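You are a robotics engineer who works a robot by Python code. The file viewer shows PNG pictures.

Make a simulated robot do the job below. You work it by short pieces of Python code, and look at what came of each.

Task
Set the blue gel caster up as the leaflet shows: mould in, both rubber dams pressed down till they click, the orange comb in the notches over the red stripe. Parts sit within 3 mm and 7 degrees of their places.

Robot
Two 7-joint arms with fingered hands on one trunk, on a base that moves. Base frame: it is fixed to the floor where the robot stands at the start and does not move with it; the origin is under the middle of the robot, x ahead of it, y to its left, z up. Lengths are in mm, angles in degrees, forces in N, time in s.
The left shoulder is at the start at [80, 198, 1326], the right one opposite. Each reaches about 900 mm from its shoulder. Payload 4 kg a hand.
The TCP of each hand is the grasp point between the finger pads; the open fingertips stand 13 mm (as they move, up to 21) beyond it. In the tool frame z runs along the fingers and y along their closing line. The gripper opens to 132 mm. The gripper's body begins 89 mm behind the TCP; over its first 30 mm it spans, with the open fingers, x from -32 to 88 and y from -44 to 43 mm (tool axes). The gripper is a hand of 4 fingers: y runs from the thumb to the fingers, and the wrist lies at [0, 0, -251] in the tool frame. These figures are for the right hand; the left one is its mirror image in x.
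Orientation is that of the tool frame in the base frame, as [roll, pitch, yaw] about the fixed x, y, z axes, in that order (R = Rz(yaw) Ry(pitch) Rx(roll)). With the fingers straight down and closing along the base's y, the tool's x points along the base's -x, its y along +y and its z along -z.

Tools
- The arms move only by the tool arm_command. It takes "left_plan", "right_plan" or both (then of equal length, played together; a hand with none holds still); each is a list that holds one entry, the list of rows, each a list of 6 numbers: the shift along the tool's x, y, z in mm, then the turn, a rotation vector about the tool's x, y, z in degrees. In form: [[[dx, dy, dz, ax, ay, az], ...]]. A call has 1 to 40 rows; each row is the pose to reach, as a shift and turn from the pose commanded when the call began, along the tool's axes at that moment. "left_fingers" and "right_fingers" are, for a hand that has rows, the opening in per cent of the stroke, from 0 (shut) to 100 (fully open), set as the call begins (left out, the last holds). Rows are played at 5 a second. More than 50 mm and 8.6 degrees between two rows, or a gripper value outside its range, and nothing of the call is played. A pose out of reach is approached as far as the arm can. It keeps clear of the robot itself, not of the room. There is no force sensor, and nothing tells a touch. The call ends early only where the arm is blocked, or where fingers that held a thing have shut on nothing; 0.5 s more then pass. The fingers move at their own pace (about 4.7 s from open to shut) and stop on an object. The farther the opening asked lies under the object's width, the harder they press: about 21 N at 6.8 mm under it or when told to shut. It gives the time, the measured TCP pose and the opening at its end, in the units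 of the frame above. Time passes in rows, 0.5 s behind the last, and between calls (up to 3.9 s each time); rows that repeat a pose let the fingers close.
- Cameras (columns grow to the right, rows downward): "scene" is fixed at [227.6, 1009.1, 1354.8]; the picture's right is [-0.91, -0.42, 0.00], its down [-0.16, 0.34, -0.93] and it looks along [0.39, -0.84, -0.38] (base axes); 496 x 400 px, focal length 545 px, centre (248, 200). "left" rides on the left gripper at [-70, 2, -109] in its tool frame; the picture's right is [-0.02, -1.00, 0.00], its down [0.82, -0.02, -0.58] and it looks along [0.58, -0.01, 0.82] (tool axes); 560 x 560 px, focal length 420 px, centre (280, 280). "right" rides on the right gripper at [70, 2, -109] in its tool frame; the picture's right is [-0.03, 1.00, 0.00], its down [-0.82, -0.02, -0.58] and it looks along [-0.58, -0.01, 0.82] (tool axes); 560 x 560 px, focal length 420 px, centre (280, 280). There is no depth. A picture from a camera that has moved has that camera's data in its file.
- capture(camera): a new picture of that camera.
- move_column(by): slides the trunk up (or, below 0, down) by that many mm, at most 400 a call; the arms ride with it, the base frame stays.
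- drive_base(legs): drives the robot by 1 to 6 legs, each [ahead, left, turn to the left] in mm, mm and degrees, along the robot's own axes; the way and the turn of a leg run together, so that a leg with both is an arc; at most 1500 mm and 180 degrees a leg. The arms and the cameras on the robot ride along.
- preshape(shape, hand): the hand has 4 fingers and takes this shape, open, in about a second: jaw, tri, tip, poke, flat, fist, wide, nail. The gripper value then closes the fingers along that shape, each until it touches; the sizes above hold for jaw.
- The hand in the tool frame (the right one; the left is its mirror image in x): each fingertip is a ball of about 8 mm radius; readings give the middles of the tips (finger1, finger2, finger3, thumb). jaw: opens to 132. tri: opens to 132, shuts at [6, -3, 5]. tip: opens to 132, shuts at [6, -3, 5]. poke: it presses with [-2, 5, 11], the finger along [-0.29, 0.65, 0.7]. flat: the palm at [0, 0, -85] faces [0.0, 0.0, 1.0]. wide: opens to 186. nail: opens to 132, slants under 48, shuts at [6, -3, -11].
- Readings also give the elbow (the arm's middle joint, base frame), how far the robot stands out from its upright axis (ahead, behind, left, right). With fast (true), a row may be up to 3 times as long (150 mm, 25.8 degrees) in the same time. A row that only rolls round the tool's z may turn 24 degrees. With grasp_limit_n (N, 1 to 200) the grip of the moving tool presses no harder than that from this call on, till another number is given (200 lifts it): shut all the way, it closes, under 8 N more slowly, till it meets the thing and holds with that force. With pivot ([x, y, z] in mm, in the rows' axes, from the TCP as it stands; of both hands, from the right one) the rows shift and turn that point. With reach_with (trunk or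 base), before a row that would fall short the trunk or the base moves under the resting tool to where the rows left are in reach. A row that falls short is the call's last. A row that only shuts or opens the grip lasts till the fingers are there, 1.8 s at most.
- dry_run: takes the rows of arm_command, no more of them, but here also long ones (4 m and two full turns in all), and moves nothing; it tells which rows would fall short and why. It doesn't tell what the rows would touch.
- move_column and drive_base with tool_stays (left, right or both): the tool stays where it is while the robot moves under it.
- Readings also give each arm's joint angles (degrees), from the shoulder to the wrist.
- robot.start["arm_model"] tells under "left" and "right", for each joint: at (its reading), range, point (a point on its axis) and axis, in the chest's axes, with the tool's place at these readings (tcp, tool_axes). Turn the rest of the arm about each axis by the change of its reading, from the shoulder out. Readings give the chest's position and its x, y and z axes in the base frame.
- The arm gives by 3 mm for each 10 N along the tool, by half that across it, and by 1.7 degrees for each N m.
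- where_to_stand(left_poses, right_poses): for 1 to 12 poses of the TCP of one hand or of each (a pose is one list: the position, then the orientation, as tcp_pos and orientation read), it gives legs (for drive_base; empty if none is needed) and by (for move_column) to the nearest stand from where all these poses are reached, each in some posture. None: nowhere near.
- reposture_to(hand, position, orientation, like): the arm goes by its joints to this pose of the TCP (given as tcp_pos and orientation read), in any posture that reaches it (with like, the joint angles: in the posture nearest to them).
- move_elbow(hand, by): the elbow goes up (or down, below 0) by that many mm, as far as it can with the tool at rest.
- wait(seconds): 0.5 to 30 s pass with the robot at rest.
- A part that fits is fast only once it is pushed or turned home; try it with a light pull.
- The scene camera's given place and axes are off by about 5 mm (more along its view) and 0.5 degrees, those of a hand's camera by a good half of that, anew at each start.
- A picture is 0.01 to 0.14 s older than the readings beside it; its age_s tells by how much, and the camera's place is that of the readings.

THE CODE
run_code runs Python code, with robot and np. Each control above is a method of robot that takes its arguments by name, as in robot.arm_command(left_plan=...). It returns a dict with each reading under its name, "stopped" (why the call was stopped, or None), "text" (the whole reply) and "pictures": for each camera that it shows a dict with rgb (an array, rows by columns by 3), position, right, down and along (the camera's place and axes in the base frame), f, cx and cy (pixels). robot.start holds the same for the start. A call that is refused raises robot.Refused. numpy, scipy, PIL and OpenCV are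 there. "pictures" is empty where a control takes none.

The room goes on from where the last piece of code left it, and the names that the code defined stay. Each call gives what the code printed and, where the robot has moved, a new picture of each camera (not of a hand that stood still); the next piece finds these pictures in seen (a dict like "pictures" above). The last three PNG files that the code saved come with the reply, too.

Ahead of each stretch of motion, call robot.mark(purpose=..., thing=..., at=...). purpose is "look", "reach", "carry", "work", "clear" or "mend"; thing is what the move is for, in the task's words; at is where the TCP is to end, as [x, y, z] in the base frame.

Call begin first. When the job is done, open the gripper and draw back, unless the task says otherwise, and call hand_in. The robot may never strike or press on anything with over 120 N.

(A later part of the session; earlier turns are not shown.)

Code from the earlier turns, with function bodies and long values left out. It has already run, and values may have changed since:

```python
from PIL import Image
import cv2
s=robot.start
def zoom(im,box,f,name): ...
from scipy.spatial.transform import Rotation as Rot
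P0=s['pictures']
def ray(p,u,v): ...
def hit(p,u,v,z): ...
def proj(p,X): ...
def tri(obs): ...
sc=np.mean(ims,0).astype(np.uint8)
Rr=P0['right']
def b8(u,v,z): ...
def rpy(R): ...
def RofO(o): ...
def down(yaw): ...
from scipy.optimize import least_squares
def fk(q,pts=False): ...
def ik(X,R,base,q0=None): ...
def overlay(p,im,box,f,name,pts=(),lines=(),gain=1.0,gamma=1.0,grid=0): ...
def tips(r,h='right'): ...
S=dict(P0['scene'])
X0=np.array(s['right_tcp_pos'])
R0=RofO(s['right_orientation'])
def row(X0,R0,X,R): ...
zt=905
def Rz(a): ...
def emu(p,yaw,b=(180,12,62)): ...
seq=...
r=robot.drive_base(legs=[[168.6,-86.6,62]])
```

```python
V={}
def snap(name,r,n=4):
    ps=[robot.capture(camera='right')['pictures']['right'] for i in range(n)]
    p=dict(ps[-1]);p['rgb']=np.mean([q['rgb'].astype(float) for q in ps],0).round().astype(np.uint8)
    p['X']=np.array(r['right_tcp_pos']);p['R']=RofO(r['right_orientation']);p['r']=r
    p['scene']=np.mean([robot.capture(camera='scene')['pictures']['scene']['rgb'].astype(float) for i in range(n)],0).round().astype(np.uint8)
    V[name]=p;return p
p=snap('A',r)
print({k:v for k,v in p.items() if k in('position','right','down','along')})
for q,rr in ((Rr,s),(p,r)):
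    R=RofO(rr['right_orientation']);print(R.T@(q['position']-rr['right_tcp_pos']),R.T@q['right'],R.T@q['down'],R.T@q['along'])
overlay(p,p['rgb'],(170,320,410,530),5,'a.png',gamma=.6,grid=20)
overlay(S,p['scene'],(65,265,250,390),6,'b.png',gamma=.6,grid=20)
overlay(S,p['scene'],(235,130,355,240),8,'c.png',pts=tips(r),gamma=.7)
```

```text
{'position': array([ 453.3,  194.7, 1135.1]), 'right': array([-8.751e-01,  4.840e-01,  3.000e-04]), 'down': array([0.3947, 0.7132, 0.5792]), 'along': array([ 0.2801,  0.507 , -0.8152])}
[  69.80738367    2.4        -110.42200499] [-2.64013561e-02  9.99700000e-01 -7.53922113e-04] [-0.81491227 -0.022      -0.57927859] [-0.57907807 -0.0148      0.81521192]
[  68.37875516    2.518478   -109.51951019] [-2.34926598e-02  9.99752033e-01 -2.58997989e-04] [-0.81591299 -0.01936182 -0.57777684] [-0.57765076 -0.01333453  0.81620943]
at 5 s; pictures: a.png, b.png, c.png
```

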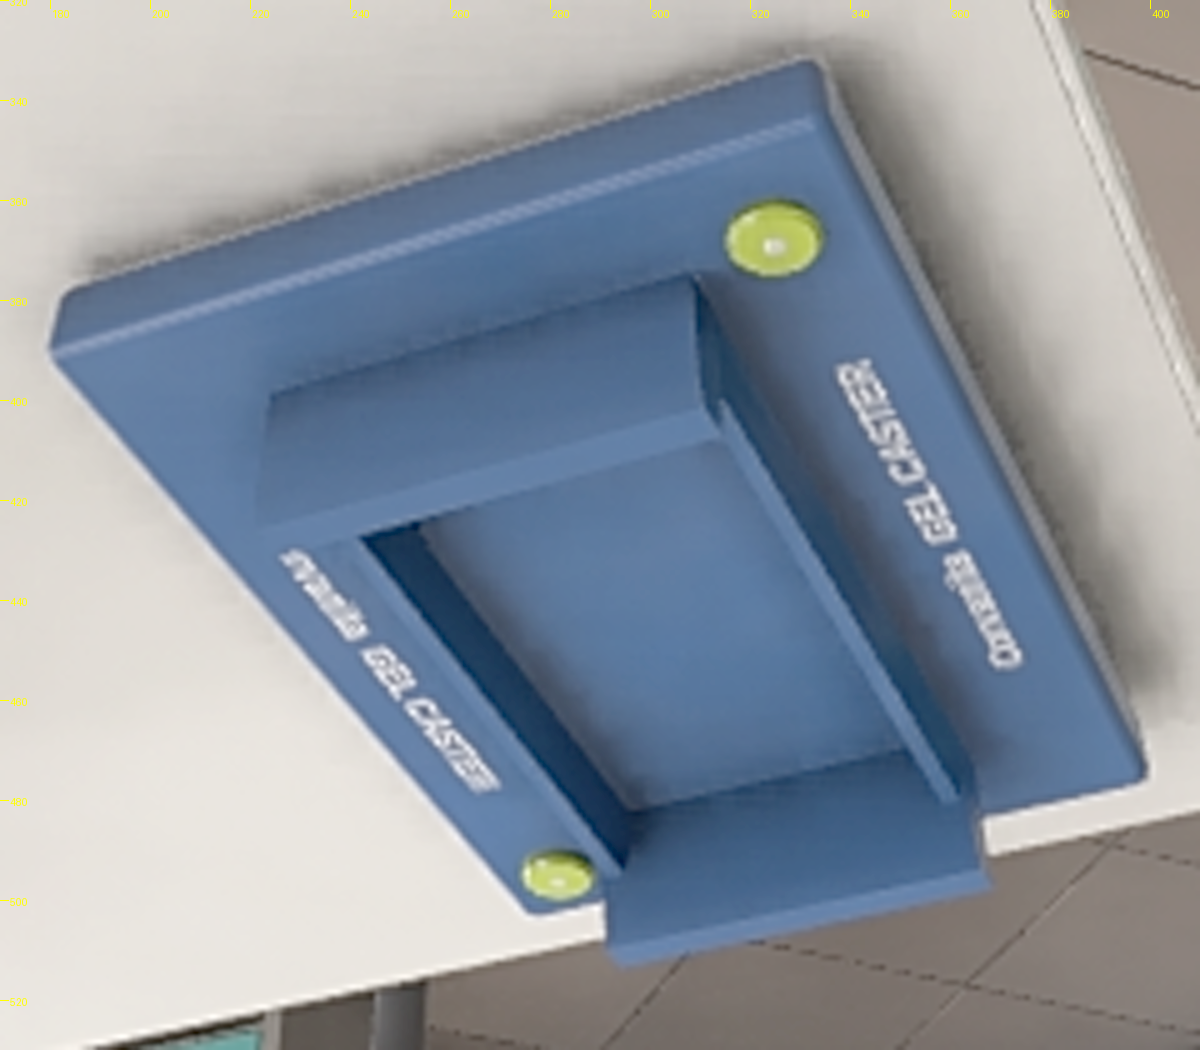

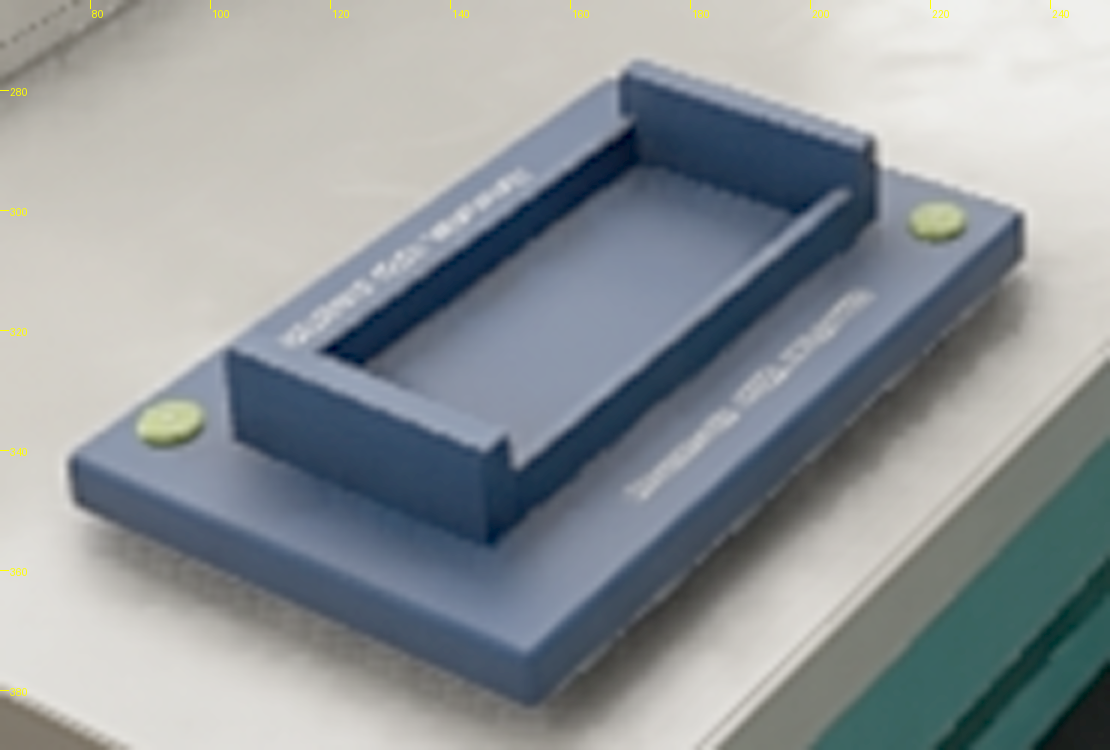

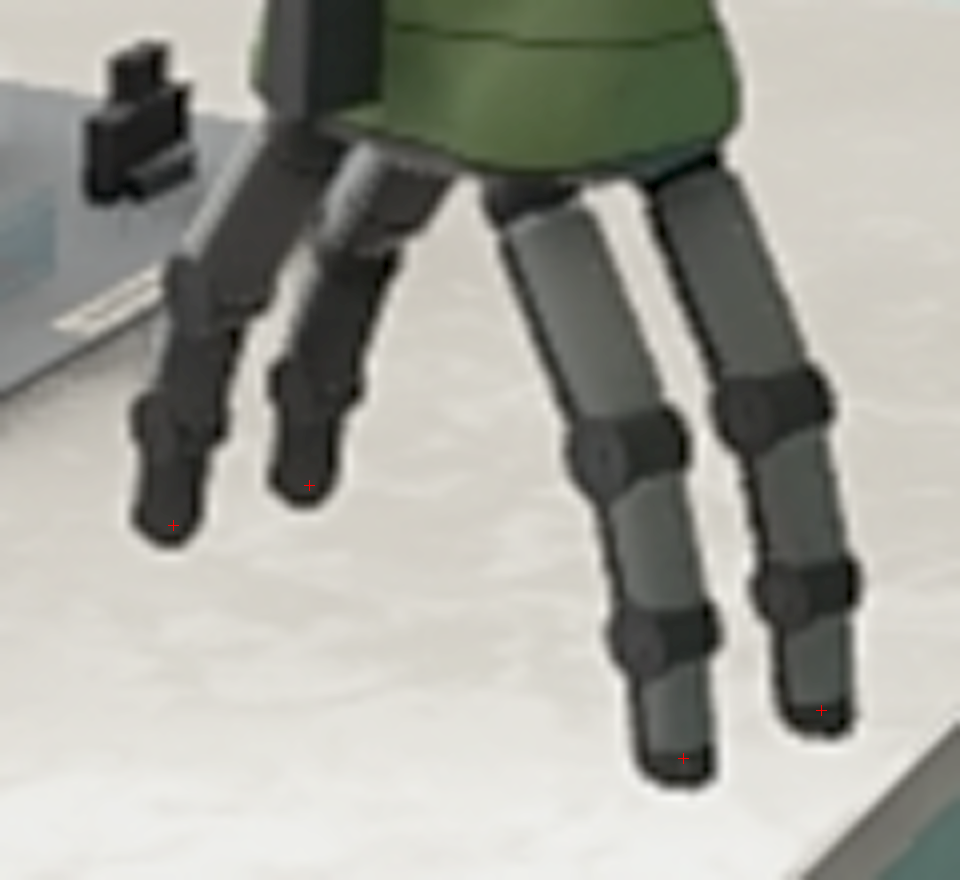

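```python
def axes(p): return np.array([p['right'],p['down'],p['along']]).T
def orth(M): U,_,W=np.linalg.svd(M);return U@W
def rv(v): return Rot.from_rotvec(v,degrees=True).as_matrix()
p0=dict(Rr);p0['X']=X0;p0['R']=R0;p0['r']=s;p0['scene']=sc;V['0']=p0
def mount():
    return np.mean([v['R'].T@(v['position']-v['X']) for v in V.values()],0),orth(np.mean([v['R'].T@axes(v) for v in V.values()],0))
def mk(pos,A,f,cx,cy): return dict(position=pos,right=A[:,0],down=A[:,1],along=A[:,2],f=f,cx=cx,cy=cy)
PR={}  # name:(value,sigma)
def par(n,v,sg): PR[n]=(np.atleast_1d(np.array(v,float)),np.ones(np.size(v))*sg)
par('mp',[0,0,0],2.5);par('mr',[0,0,0],.3);par('sp',[0,0,0],5);par('sr',[0,0,0],.5);par('ff',[0,0],[1.5,2])
G={}
def base_pose(n):
    v=V[n];mp,mA=MNT
    R=orth(v['R']+axes(v)@mA.T);return (v['X']+v['position']-R@mp)/2,R
def tool(n,g=None):
    g=g or G;X,R=BP[n] if n in BP else base_pose(n);d=g.get('v'+n,np.zeros(6));return X+d[:3],R@rv(d[3:])
def cam(n,g=None):
    g=g or G
    if n=='S':
        q=P0['scene'];return mk(q['position']+g['sp'],orth(axes(q))@rv(g['sr']),q['f']+g['ff'][1],248,200)
    X,R=tool(n,g) if n!='T' else (np.zeros(3),np.eye(3));mp,mA=MNT
    return mk(X+R@(mp+g['mp']),R@mA@rv(g['mr']),419.8+g['ff'][0],280,280)
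OBS=[]
def ob(view,fn,uv,org=(0,0),f=1,sg=.6,tag=''): OBS.append((view,fn,np.array(uv)/f+org,sg,tag))
def solve(show=()):
    global MNT,BP
    MNT=mount();BP={n:base_pose(n) for n in V}
    for n in V:
        if 'v'+n not in PR: par('v'+n,np.zeros(6),np.array([.5,.5,.5,.07,.07,.07]))
    names=list(PR);idx=np.cumsum([0]+[len(PR[n][0]) for n in names])
    un=lambda x:{n:x[idx[i]:idx[i+1]] for i,n in enumerate(names)}
    xp=np.concatenate([PR[n][0] for n in names]);sg=np.concatenate([PR[n][1] for n in names])
    x0=np.concatenate([G.get(n,PR[n][0]) for n in names])
    def f(x):
        g=un(x);C={n:cam(n,g) for n in set(o[0] for o in OBS)}
        return np.concatenate([(proj(C[v],fn(g))-uv)/s_ for v,fn,uv,s_,t in OBS]+[(x-xp)/sg])
    res=least_squares(f,x0,loss='soft_l1',f_scale=2,x_scale='jac',max_nfev=25)
    G.update(un(res.x));sd=un(np.sqrt(np.diag(np.linalg.inv(res.jac.T@res.jac))))
    e=res.fun[:2*len(OBS)].reshape(-1,2);print('rms',np.sqrt((e**2).mean()).round(2),[(i,OBS[i][0],OBS[i][4],e[i].round(1).tolist()) for i in range(len(e)) if np.abs(e[i]).max()>2.5])
    for n in ['mp','mr','ff']+list(show): print(n,G[n].round(2),'+-',sd[n].round(2))
np.set_printoptions(suppress=True,linewidth=150)
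def W(pose,b,a,z): return pose[:3]+Rz(pose[3])@np.array([b,a,z])
par('C',[593,488,922,-6],50)
par('cd',[35,62,55,26,29,33,16],20) # end wall half width, outer a, inner a, height, side inner, side outer, side height
par('lv',[48,76,3],20)
def cw(sb,sa,outer,top): return lambda g:W(g['C'],sb*g['cd'][0],sa*g['cd'][1 if outer else 2],g['cd'][3]*top)
def cs(sb,sa,outer,top): return lambda g:W(g['C'],sb*g['cd'][5 if outer else 4],sa*g['cd'][2],g['cd'][6]*top)
def lv(sg): return lambda g:W(g['C'],sg*g['lv'][0],sg*g['lv'][1],g['lv'][2])
for fn,uv in [(cw(1,-1,1,0),(272,395)),(cw(-1,-1,1,0),(696,275)),(cw(1,-1,1,1),(255,530)),(cw(-1,-1,1,1),(706,408)),(cw(1,1,0,1),(606,945)),(cw(-1,1,0,1),(980,866)),(cw(1,1,1,1),(622,966)),(cw(-1,1,1,1),(992,887)),(cs(1,1,0,0),(635,810)),(cs(1,1,0,1),(626,870)),(cs(-1,1,0,1),(944,802)),(cs(-1,1,1,1),(960,797)),(lv(-1),(774,245)),(lv(1),(558,881))]: ob('A',fn,uv,(170,320),5)
for fn,uv in [(cw(1,1,1,1),(226,358)),(cw(-1,1,1,1),(487,452)),(cw(1,1,1,0),(236,440)),(cw(-1,1,1,0),(492,545)),(cw(-1,1,0,1),(509,433)),(cw(1,-1,0,1),(620,72)),(cw(-1,-1,0,1),(863,152)),(cw(1,-1,1,1),(637,59)),(cw(-1,-1,1,1),(877,139)),(cw(-1,-1,1,0),(879,218)),(cs(1,-1,0,0),(640,163)),(lv(1),(170,418)),(lv(-1),(938,216))]: ob('S',fn,uv,(65,265),6)
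def tp(n,t): return lambda g:(lambda X,R:X+R@np.array(t))(*tool(n,g))
for t,uv in [([-18,-74,5],(168,516)),([18,-74,5],(303,476)),([-18,74,5],(678,753)),([18,74,5],(816,705))]: ob('S',tp('A',t),uv,(235,130),8,sg=.8,tag='tip')
for t,uv in [([18,-74,5],(775,380)),([18,74,5],(697,538))]: ob('S',tp('0',t),uv,(335,110),8,sg=.8,tag='tip')
par('lab',[747,-283,910],50);ob('0',lambda g:g['lab'],(166,553),sg=1);ob('S',lambda g:g['lab'],(845,345),(165,115),8,sg=1)
par('hd',[507,-110,664],50);ob('0',lambda g:g['hd'],(326,220),sg=2);ob('S',lambda g:g['hd'],(802,693),f=2.4,sg=2)
solve(['sp','sr','C','cd','lv','lab'])
```

```text
rms 0.6 [(14, 'S', '', [0.1, -2.6])]
mp [-0.45 -1.04  1.57] +- [2.   1.9  1.91]
mr [-0.02 -0.14 -0.01] +- [0.18 0.23 0.21]
ff [0.25 0.58] +- [1.41 1.82]
sp [-3.64 -1.82 -2.83] +- [3.18 3.64 3.04]
sr [ 0.05  0.25 -0.04] +- [0.17 0.18 0.21]
C [594.96 482.2  918.83  -5.65] +- [1.75 2.08 1.76 0.23]
cd [35.6  71.28 63.79 23.98 30.41 33.79 11.23] +- [0.29 0.47 0.56 0.41 0.45 0.62 0.52]
lv [49.83 76.14  3.43] +- [0.5  0.63 0.5 ]
lab [ 749.14 -284.99  909.09] +- [4.05 3.55 2.68]
at 5 s; pictures: none, as the robot has not moved
```

```python
from scipy.interpolate import PchipInterpolator
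from scipy.ndimage import gaussian_filter1d
Xc,Rc=base_pose('A')
def yawof(R): return np.degrees(np.arctan2(-R[1,0],-R[0,0]))
def plan(wps,v=40,w=8,n=None,tilt=None):
    # wps: [x,y,z,yaw]; smooth path from the commanded pose
    y0=yawof(Rc);K=np.array([np.r_[Xc,y0]]+[np.array(a,float) for a in wps])
    d=np.maximum(np.linalg.norm(np.diff(K[:,:3],axis=0),axis=1)/v,np.abs(np.diff(K[:,3]))/w)+1e-6
    t=np.r_[0,np.cumsum(d)];D=PchipInterpolator(t,K)(np.linspace(0,t[-1],400))
    c=np.r_[0,np.cumsum(np.maximum(np.linalg.norm(np.diff(D[:,:3],axis=0),axis=1)/v,np.abs(np.diff(D[:,3]))/w)+1e-9)]
    n=n or int(np.ceil(c[-1]+2))
    wt=np.minimum(1,np.minimum(np.arange(1,n+1),np.arange(n,0,-1))/3.);u=np.cumsum(wt)/wt.sum()
    t0=Rot.from_matrix(down(y0).T@Rc).as_rotvec(degrees=True);t1=np.zeros(3) if tilt is None else np.array(tilt,float)
    out=[]
    for a in u:
        k=np.array([np.interp(a*c[-1],c,D[:,j]) for j in range(4)]);out.append((k[:3],down(k[3])@rv(t0+(t1-t0)*a)))
    return out
LOG=[]
def brief(r):
    X=np.array(r['right_tcp_pos']);R=RofO(r['right_orientation'])
    print('t',r['t'],'stopped',r['stopped'],'tcp',X,'yaw %.1f'%yawof(R),'meas-cmd',(X-Xc).round(1),Rot.from_matrix(Rc.T@R).as_rotvec(degrees=True).round(2),'w',r['right_gripper_width'],'q',r['right_joint angles'],'chest z',r['chest position'][2]);print('  tips',r['right_fingertips'])
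def play(ps,dry=False,**kw):
    global Xc,Rc
    rows=[row(Xc,Rc,X,R) for X,R in ps]
    t=robot.dry_run(right_plan=[rows])['text'].split('\n')[0]
    if dry or 'every row' not in t: print(len(rows),t);return None
    r=robot.arm_command(right_plan=[rows],**kw);Xc,Rc=ps[-1];LOG.append((Xc,Rc,r));brief(r)
    if r['stopped'] or 'short' in r['text']: print(r['text'])
    return r
robot.mark(purpose='reach',thing='mould',at=[680,110,1022])
r=play(plan([[590,200,1023,30],[680,110,1022,-8]]),right_fingers=80)
if r: p=snap('B',r)
```

```text
11 right hand would fall short: row 4, 5, 6, 7, 8, 9, 10, 11 (row 4: the arm would meet the robot's body; short by 18.0 mm and 5.0 degrees; the last pose is in reach with the trunk moved by 50.0 mm; with reach_with the robot looks for a place from which the rows are in reach)
at 5 s; pictures: scene
```

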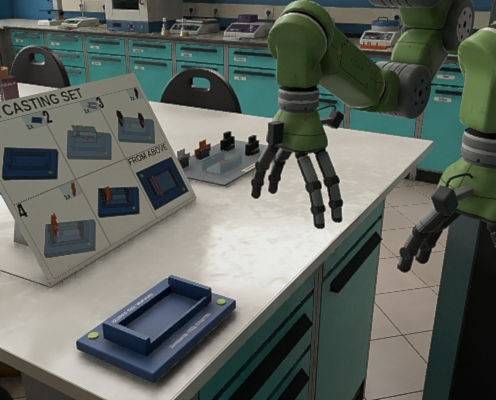

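```python
Sc=cam('S');zt=903
print([np.round(hit(Sc,u/2.4,v/2.4,zt)) for u,v in [(122,686),(471,476)]],[np.round(hit(Sc,321/2.4,175/2.4,z)) for z in (1150,1160,1170,1180)])
sh=np.array([395,-9.])
def pol(r_,a,z,yaw): return [sh[0]+r_*np.cos(np.radians(a)),sh[1]+r_*np.sin(np.radians(a)),z,yaw]
for rr in (330,350,370):
    play(plan([pol(rr-10,50,1023,30),pol(rr,25,1022,-8),pol(rr,0,1022,-50),[832,-168,1010,-96]]),dry=True)
```

```text
[array([816., 459., 903.]), array([792.,  40., 903.])] [array([ 994.,  -42., 1150.]), array([ 956.,    9., 1160.]), array([ 918.,   61., 1170.]), array([ 880.,  113., 1180.])]
22 right hand would fall short: row 4, 5, 6, 7, 8, 9, 10, 11, 12, 13, 14, 15, 16, 17, 18, 19, 20, 21, 22 (row 4: the arm would meet the robot's body; short by 9.0 mm and 3.0 degrees; another posture of the arm reaches the last pose; with reach_with the robot looks for a place from which the rows are in reach)
22 right hand would fall short: row 4, 5, 6, 7, 8, 9, 10, 11, 12, 13, 14, 15, 16, 17, 18, 19, 20, 21, 22 (row 4: the arm would meet the robot's body; short by 13.0 mm and 3.0 degrees; another posture of the arm reaches the last pose; with reach_with the robot looks for a place from which the rows are in reach)
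22 right hand would fall short: row 4, 5, 6, 7, 8, 9, 10, 11, 12, 13, 14, 15, 16, 17, 18, 19, 20, 21, 22 (row 4: the arm would meet the robot's body; short by 11.0 mm and 3.0 degrees; another posture of the arm reaches the last pose; with reach_with the robot looks for a place from which the rows are in reach)
at 5 s; pictures: scene
```

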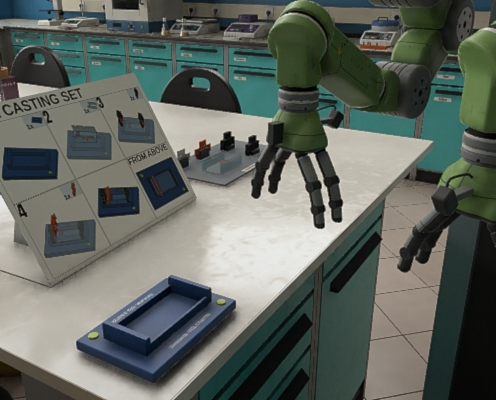

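```python
for rr,z in ((340,1010),(360,1010),(380,1010),(360,1022),(380,1022),(400,1022),(420,1030)):
    print(rr,z,end=' ');play(plan([pol(rr-20,58,z,45),pol(rr,42,z,20),pol(rr,25,z,-8),pol(rr,0,z,-50),[832,-168,1010,-96]]),dry=True)
```

```text
340 1010 22 right hand would fall short: row 4, 5, 6, 7, 8, 9, 10, 11, 12, 13, 14, 15, 16, 17, 18, 19, 20, 21, 22 (row 4: the arm would meet the robot's body; short by 9.0 mm and 2.0 degrees; another posture of the arm reaches the last pose; with reach_with the robot looks for a place from which the rows are in reach)
360 1010 23 every row is in reach
380 1010 23 every row is in reach
360 1022 22 every row is in reach
380 1022 23 every row is in reach
400 1022 23 every row is in reach
420 1030 24 every row is in reach
at 5 s; pictures: scene
```

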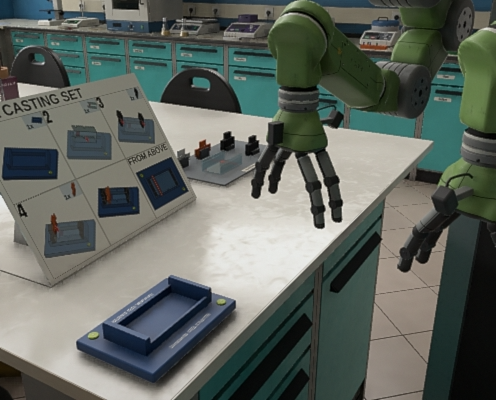

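```python
wp=[pol(340,58,1022,42),pol(360,42,1022,15),pol(360,32,1022,-4)]
robot.mark(purpose='reach',thing='mould',at=[float(a) for a in wp[-1][:3]])
r=play(plan(wp),right_fingers=62)
if r:
    p=snap('B',r);overlay(p,p['rgb'][::-1,::-1].copy(),(0,0,560,300),2.5,'a.png')
```

```text
t 8.0 stopped None tcp [ 697.5  181.  1022. ] yaw -3.7 meas-cmd [-2.8 -0.8  0. ] [ 0.1 -0.  -0.3] w 82.4 q [30.8, -32.8, 90.1, 60.9, 104.7, 165.0, 50.0] chest z 1364.5
  tips [[18.5, 49.3, 5.4], [-18.8, 49.3, 5.0], [-18.2, -48.8, 4.3], [18.1, -49.5, 6.2]]
at 8 s; pictures: scene, right, a.png
```

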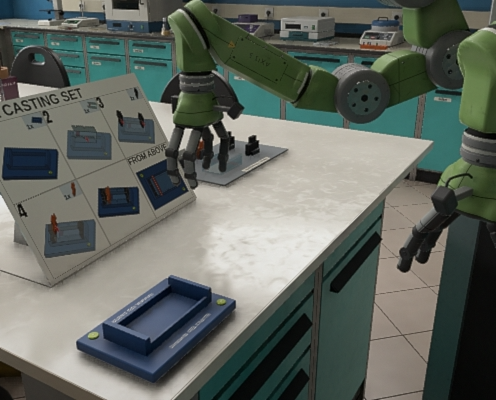

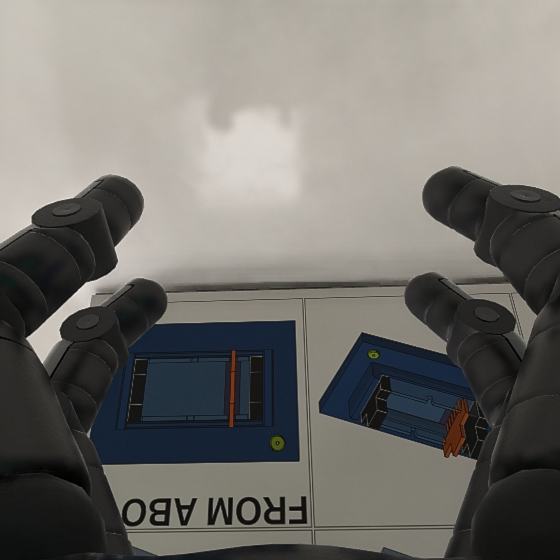

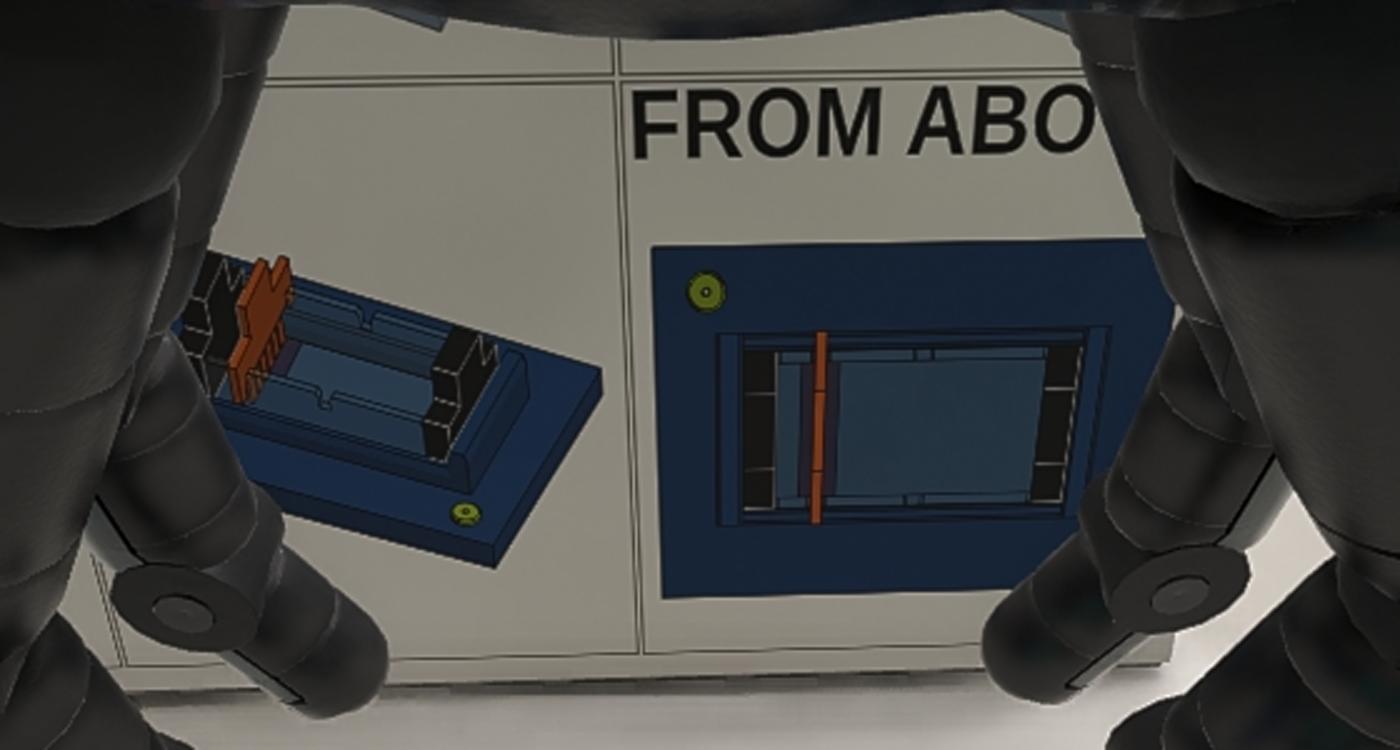

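```python
solve()
c=cam('B')
e=np.array([792-816,40-459,0.]);e/=np.linalg.norm(e);nh=np.array([-e[1],e[0],0]);up=nh*np.sin(np.radians(30))+np.array([0,0,np.cos(np.radians(30))])
O=np.array([792,40,903.])
def rect(c,im,O,e1,e2,r1,r2,k):
    a,b=np.meshgrid(np.arange(r1[0],r1[1],1/k)+.5/k,np.arange(r2[1],r2[0],-1/k)-.5/k)
    uv=proj(c,O+a[...,None]*e1+b[...,None]*e2).astype(np.float32)-.5
    return cv2.remap(im,uv[...,0],uv[...,1],cv2.INTER_CUBIC)
gam=lambda im,g:np.clip(255*(im/255.)**g,0,255).astype(np.uint8)
Image.fromarray(gam(rect(c,p['rgb'],O,e,up,(-150,0),(15,115),10),.5)).save('a.png')
Image.fromarray(gam(rect(c,p['rgb'],O,e,up,(-270,-140),(20,120),10),.5)).save('b.png')
```

```text
rms 0.6 [(14, 'S', '', [0.1, -2.6])]
mp [-0.38 -0.9   1.58] +- [1.99 1.89 1.91]
mr [-0.03 -0.13 -0.01] +- [0.18 0.23 0.21]
ff [0.23 0.61] +- [1.41 1.82]
at 8 s; pictures: a.png, b.png
```

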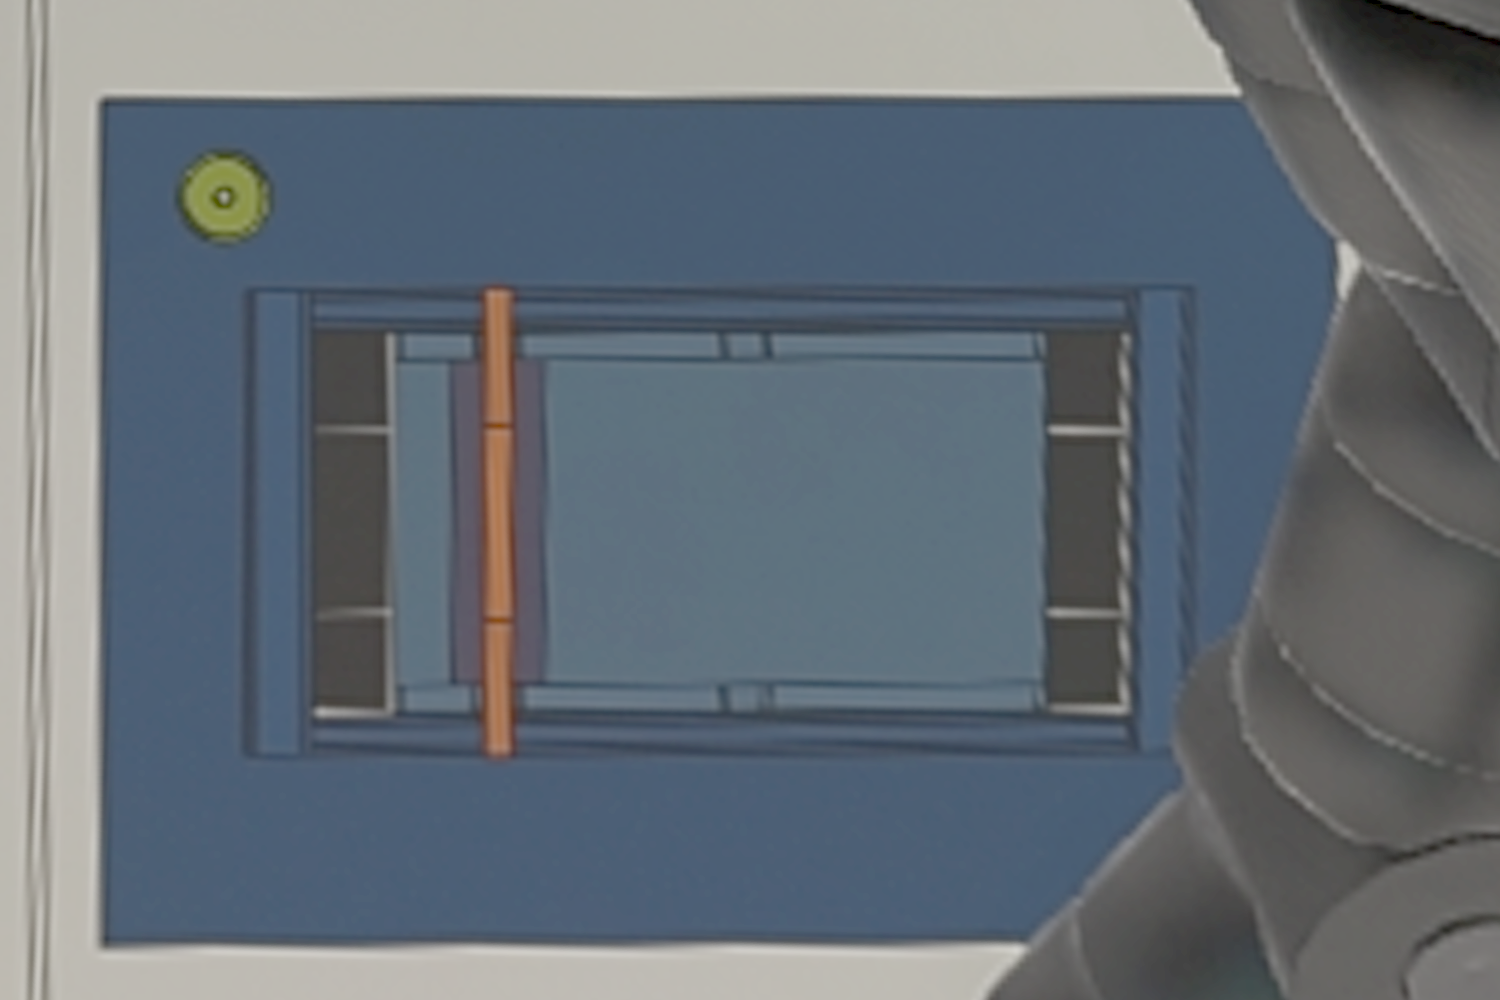

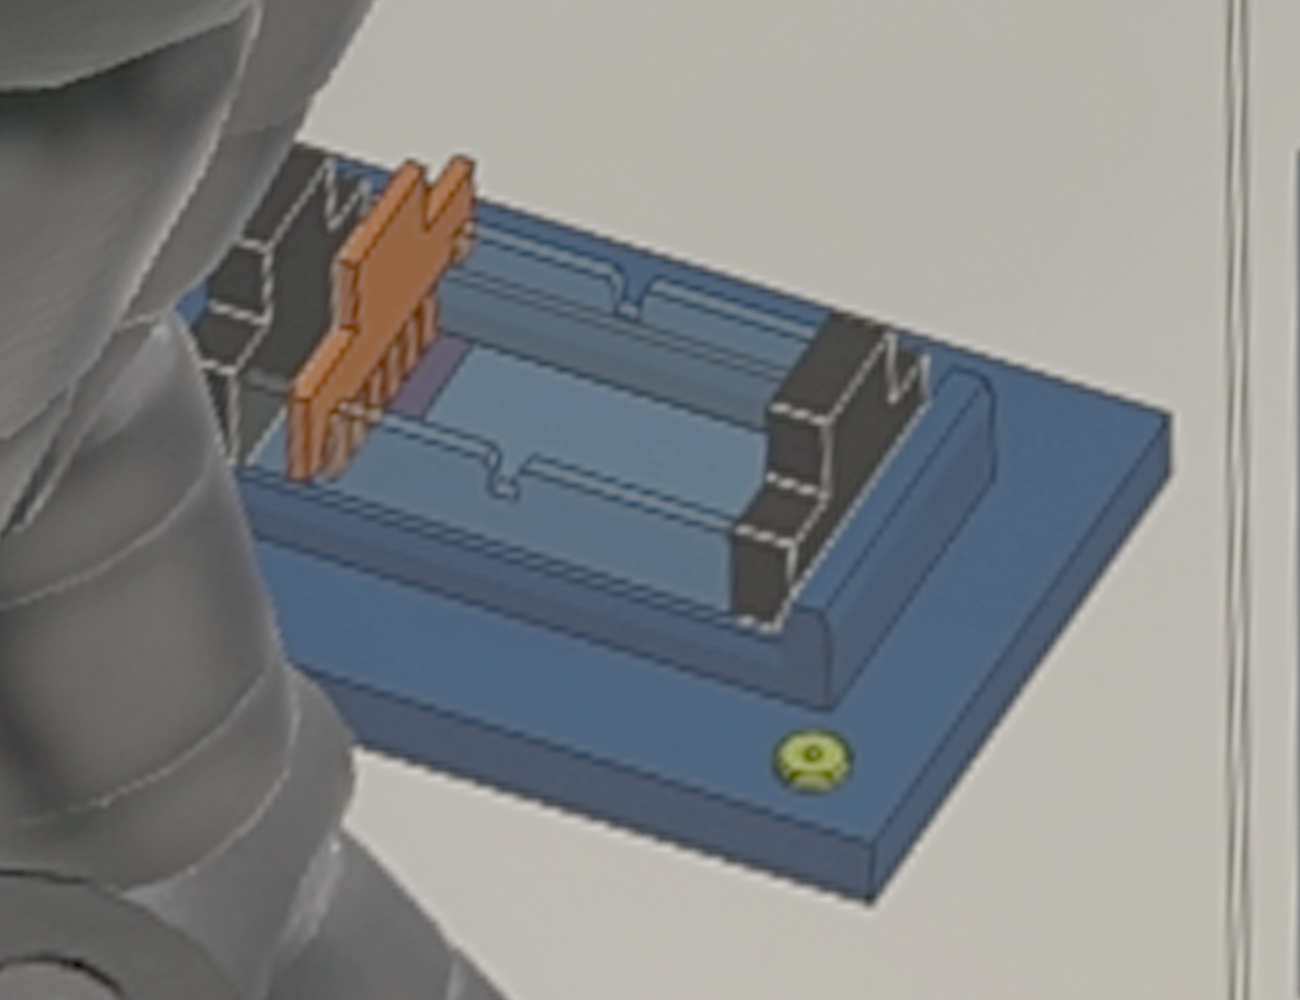

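```python
Xc=Xc+np.array([-2,-.5,0])
robot.mark(purpose='reach',thing='mould',at=[828,-145,1015])
r=play(plan([pol(358,15,1022,-32),pol(358,-2,1022,-62),[828,-145,1015,-96]]))
if r:
    p=snap('D',r);overlay(p,p['rgb'],(0,0,560,560),2.4,'a.png',gamma=.8,grid=50)
```

```text
t 11.4 stopped None tcp [ 829.8 -145.  1016.4] yaw -96.1 meas-cmd [ 1.8 -0.   1.4] [-0.   0.1  0.1] w 82.4 q [80.4, -3.3, 75.2, 41.7, 118.4, 150.0, 106.5] chest z 1364.7
  tips [[18.5, 49.3, 5.4], [-18.8, 49.3, 5.0], [-18.2, -48.8, 4.3], [18.1, -49.5, 6.2]]
at 11 s; pictures: scene, right, a.png
```

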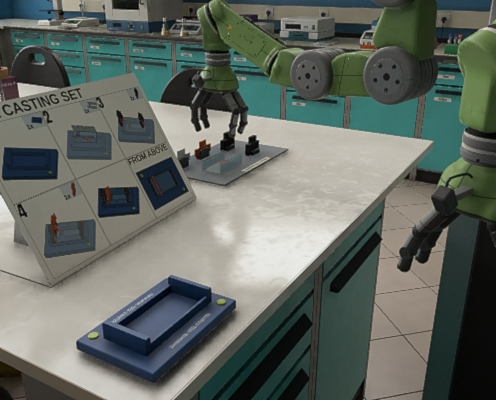

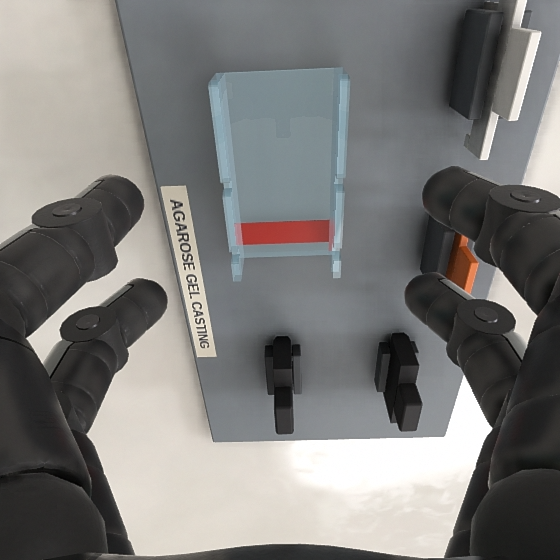

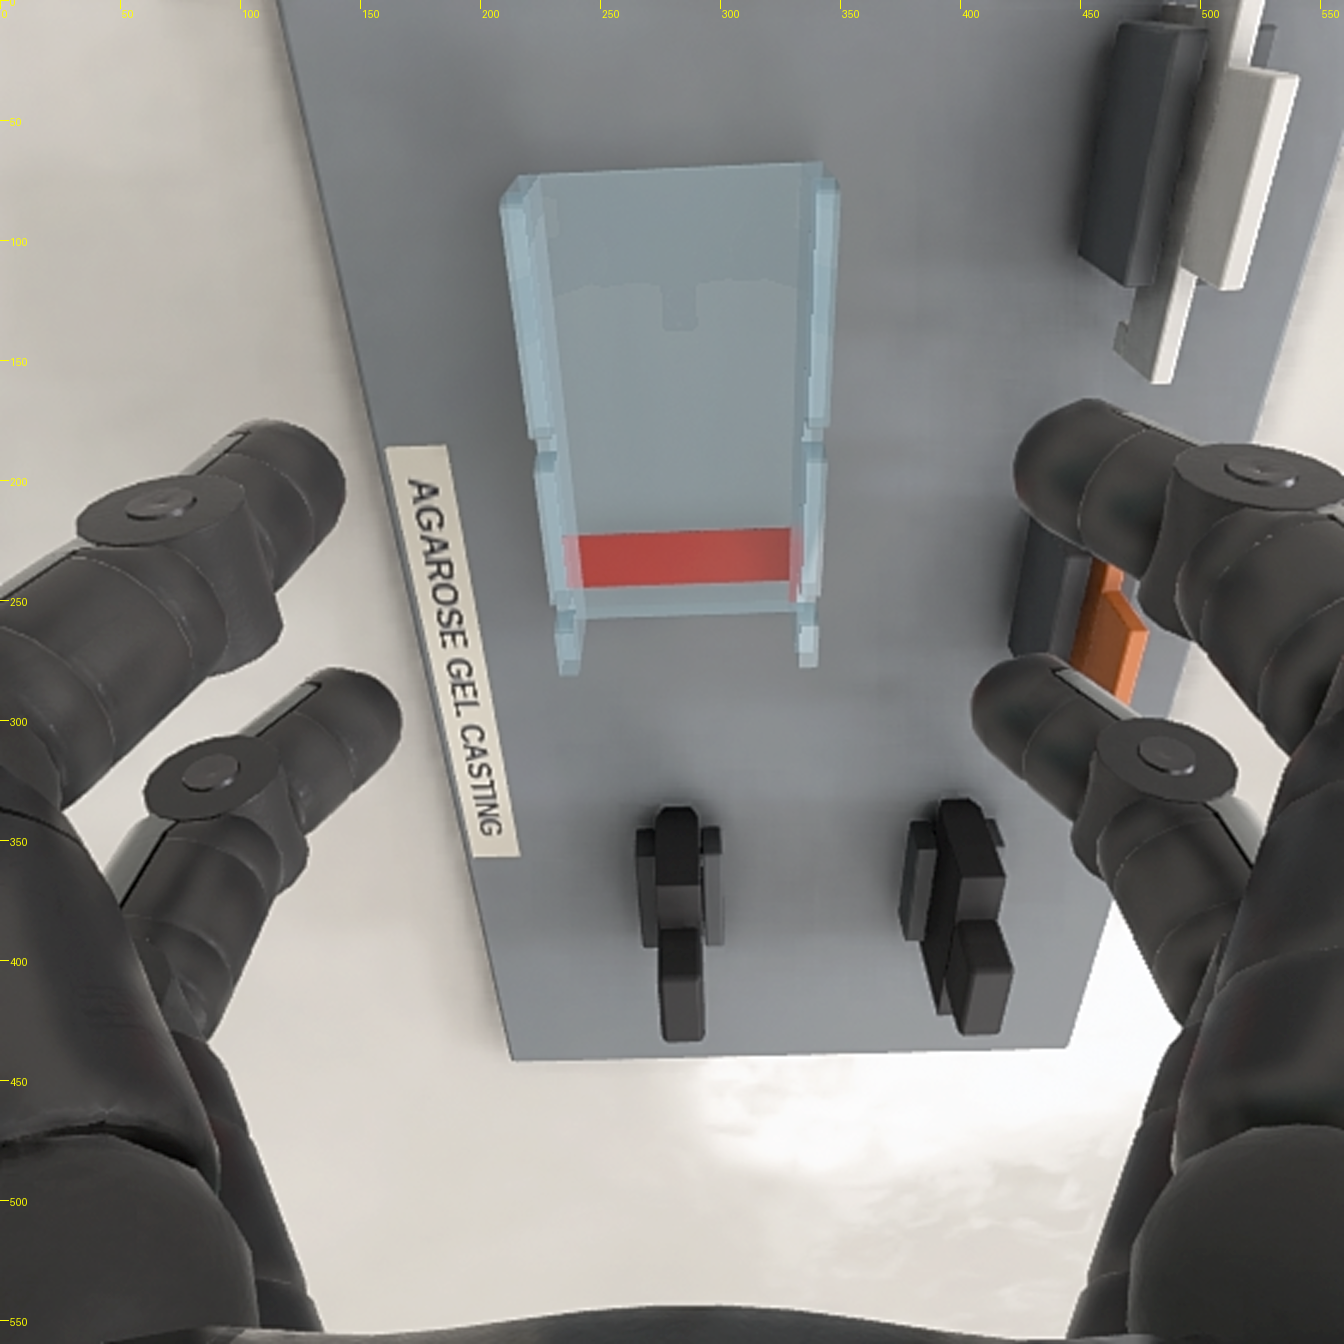

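```python
overlay(p,p['rgb'],(195,55,365,295),6,'a.png',gamma=1.3,grid=20)
overlay(p,p['rgb'],(185,320,455,450),5,'b.png',gamma=.55,grid=20)
def circles(c,im,box,f,name,cs_,rad=8,gamma=.6):
    L=[]
    for X in cs_:
        d=np.array(X,float)-c['position'];D=np.linalg.norm(d);d/=D;a=np.cross(d,[0,1,0.1]);a/=np.linalg.norm(a);b=np.cross(d,a)
        q=[np.array(X)+rad/np.sqrt(1-(rad/D)**2)*(a*np.cos(t)+b*np.sin(t)) for t in np.linspace(0,2*np.pi,41)]
        L+=[(q[i],q[i+1]) for i in range(0,40,2)]
    overlay(c,im,box,f,name,pts=cs_,lines=L,gamma=gamma,grid=20)
circles(cam('T'),p['rgb'],(60,150,510,340),3.3,'c.png',[[sx*18.2,sy*49.2,5.1] for sx in(-1,1) for sy in(-1,1)])
```

```text
at 11 s; pictures: a.png, b.png, c.png
```

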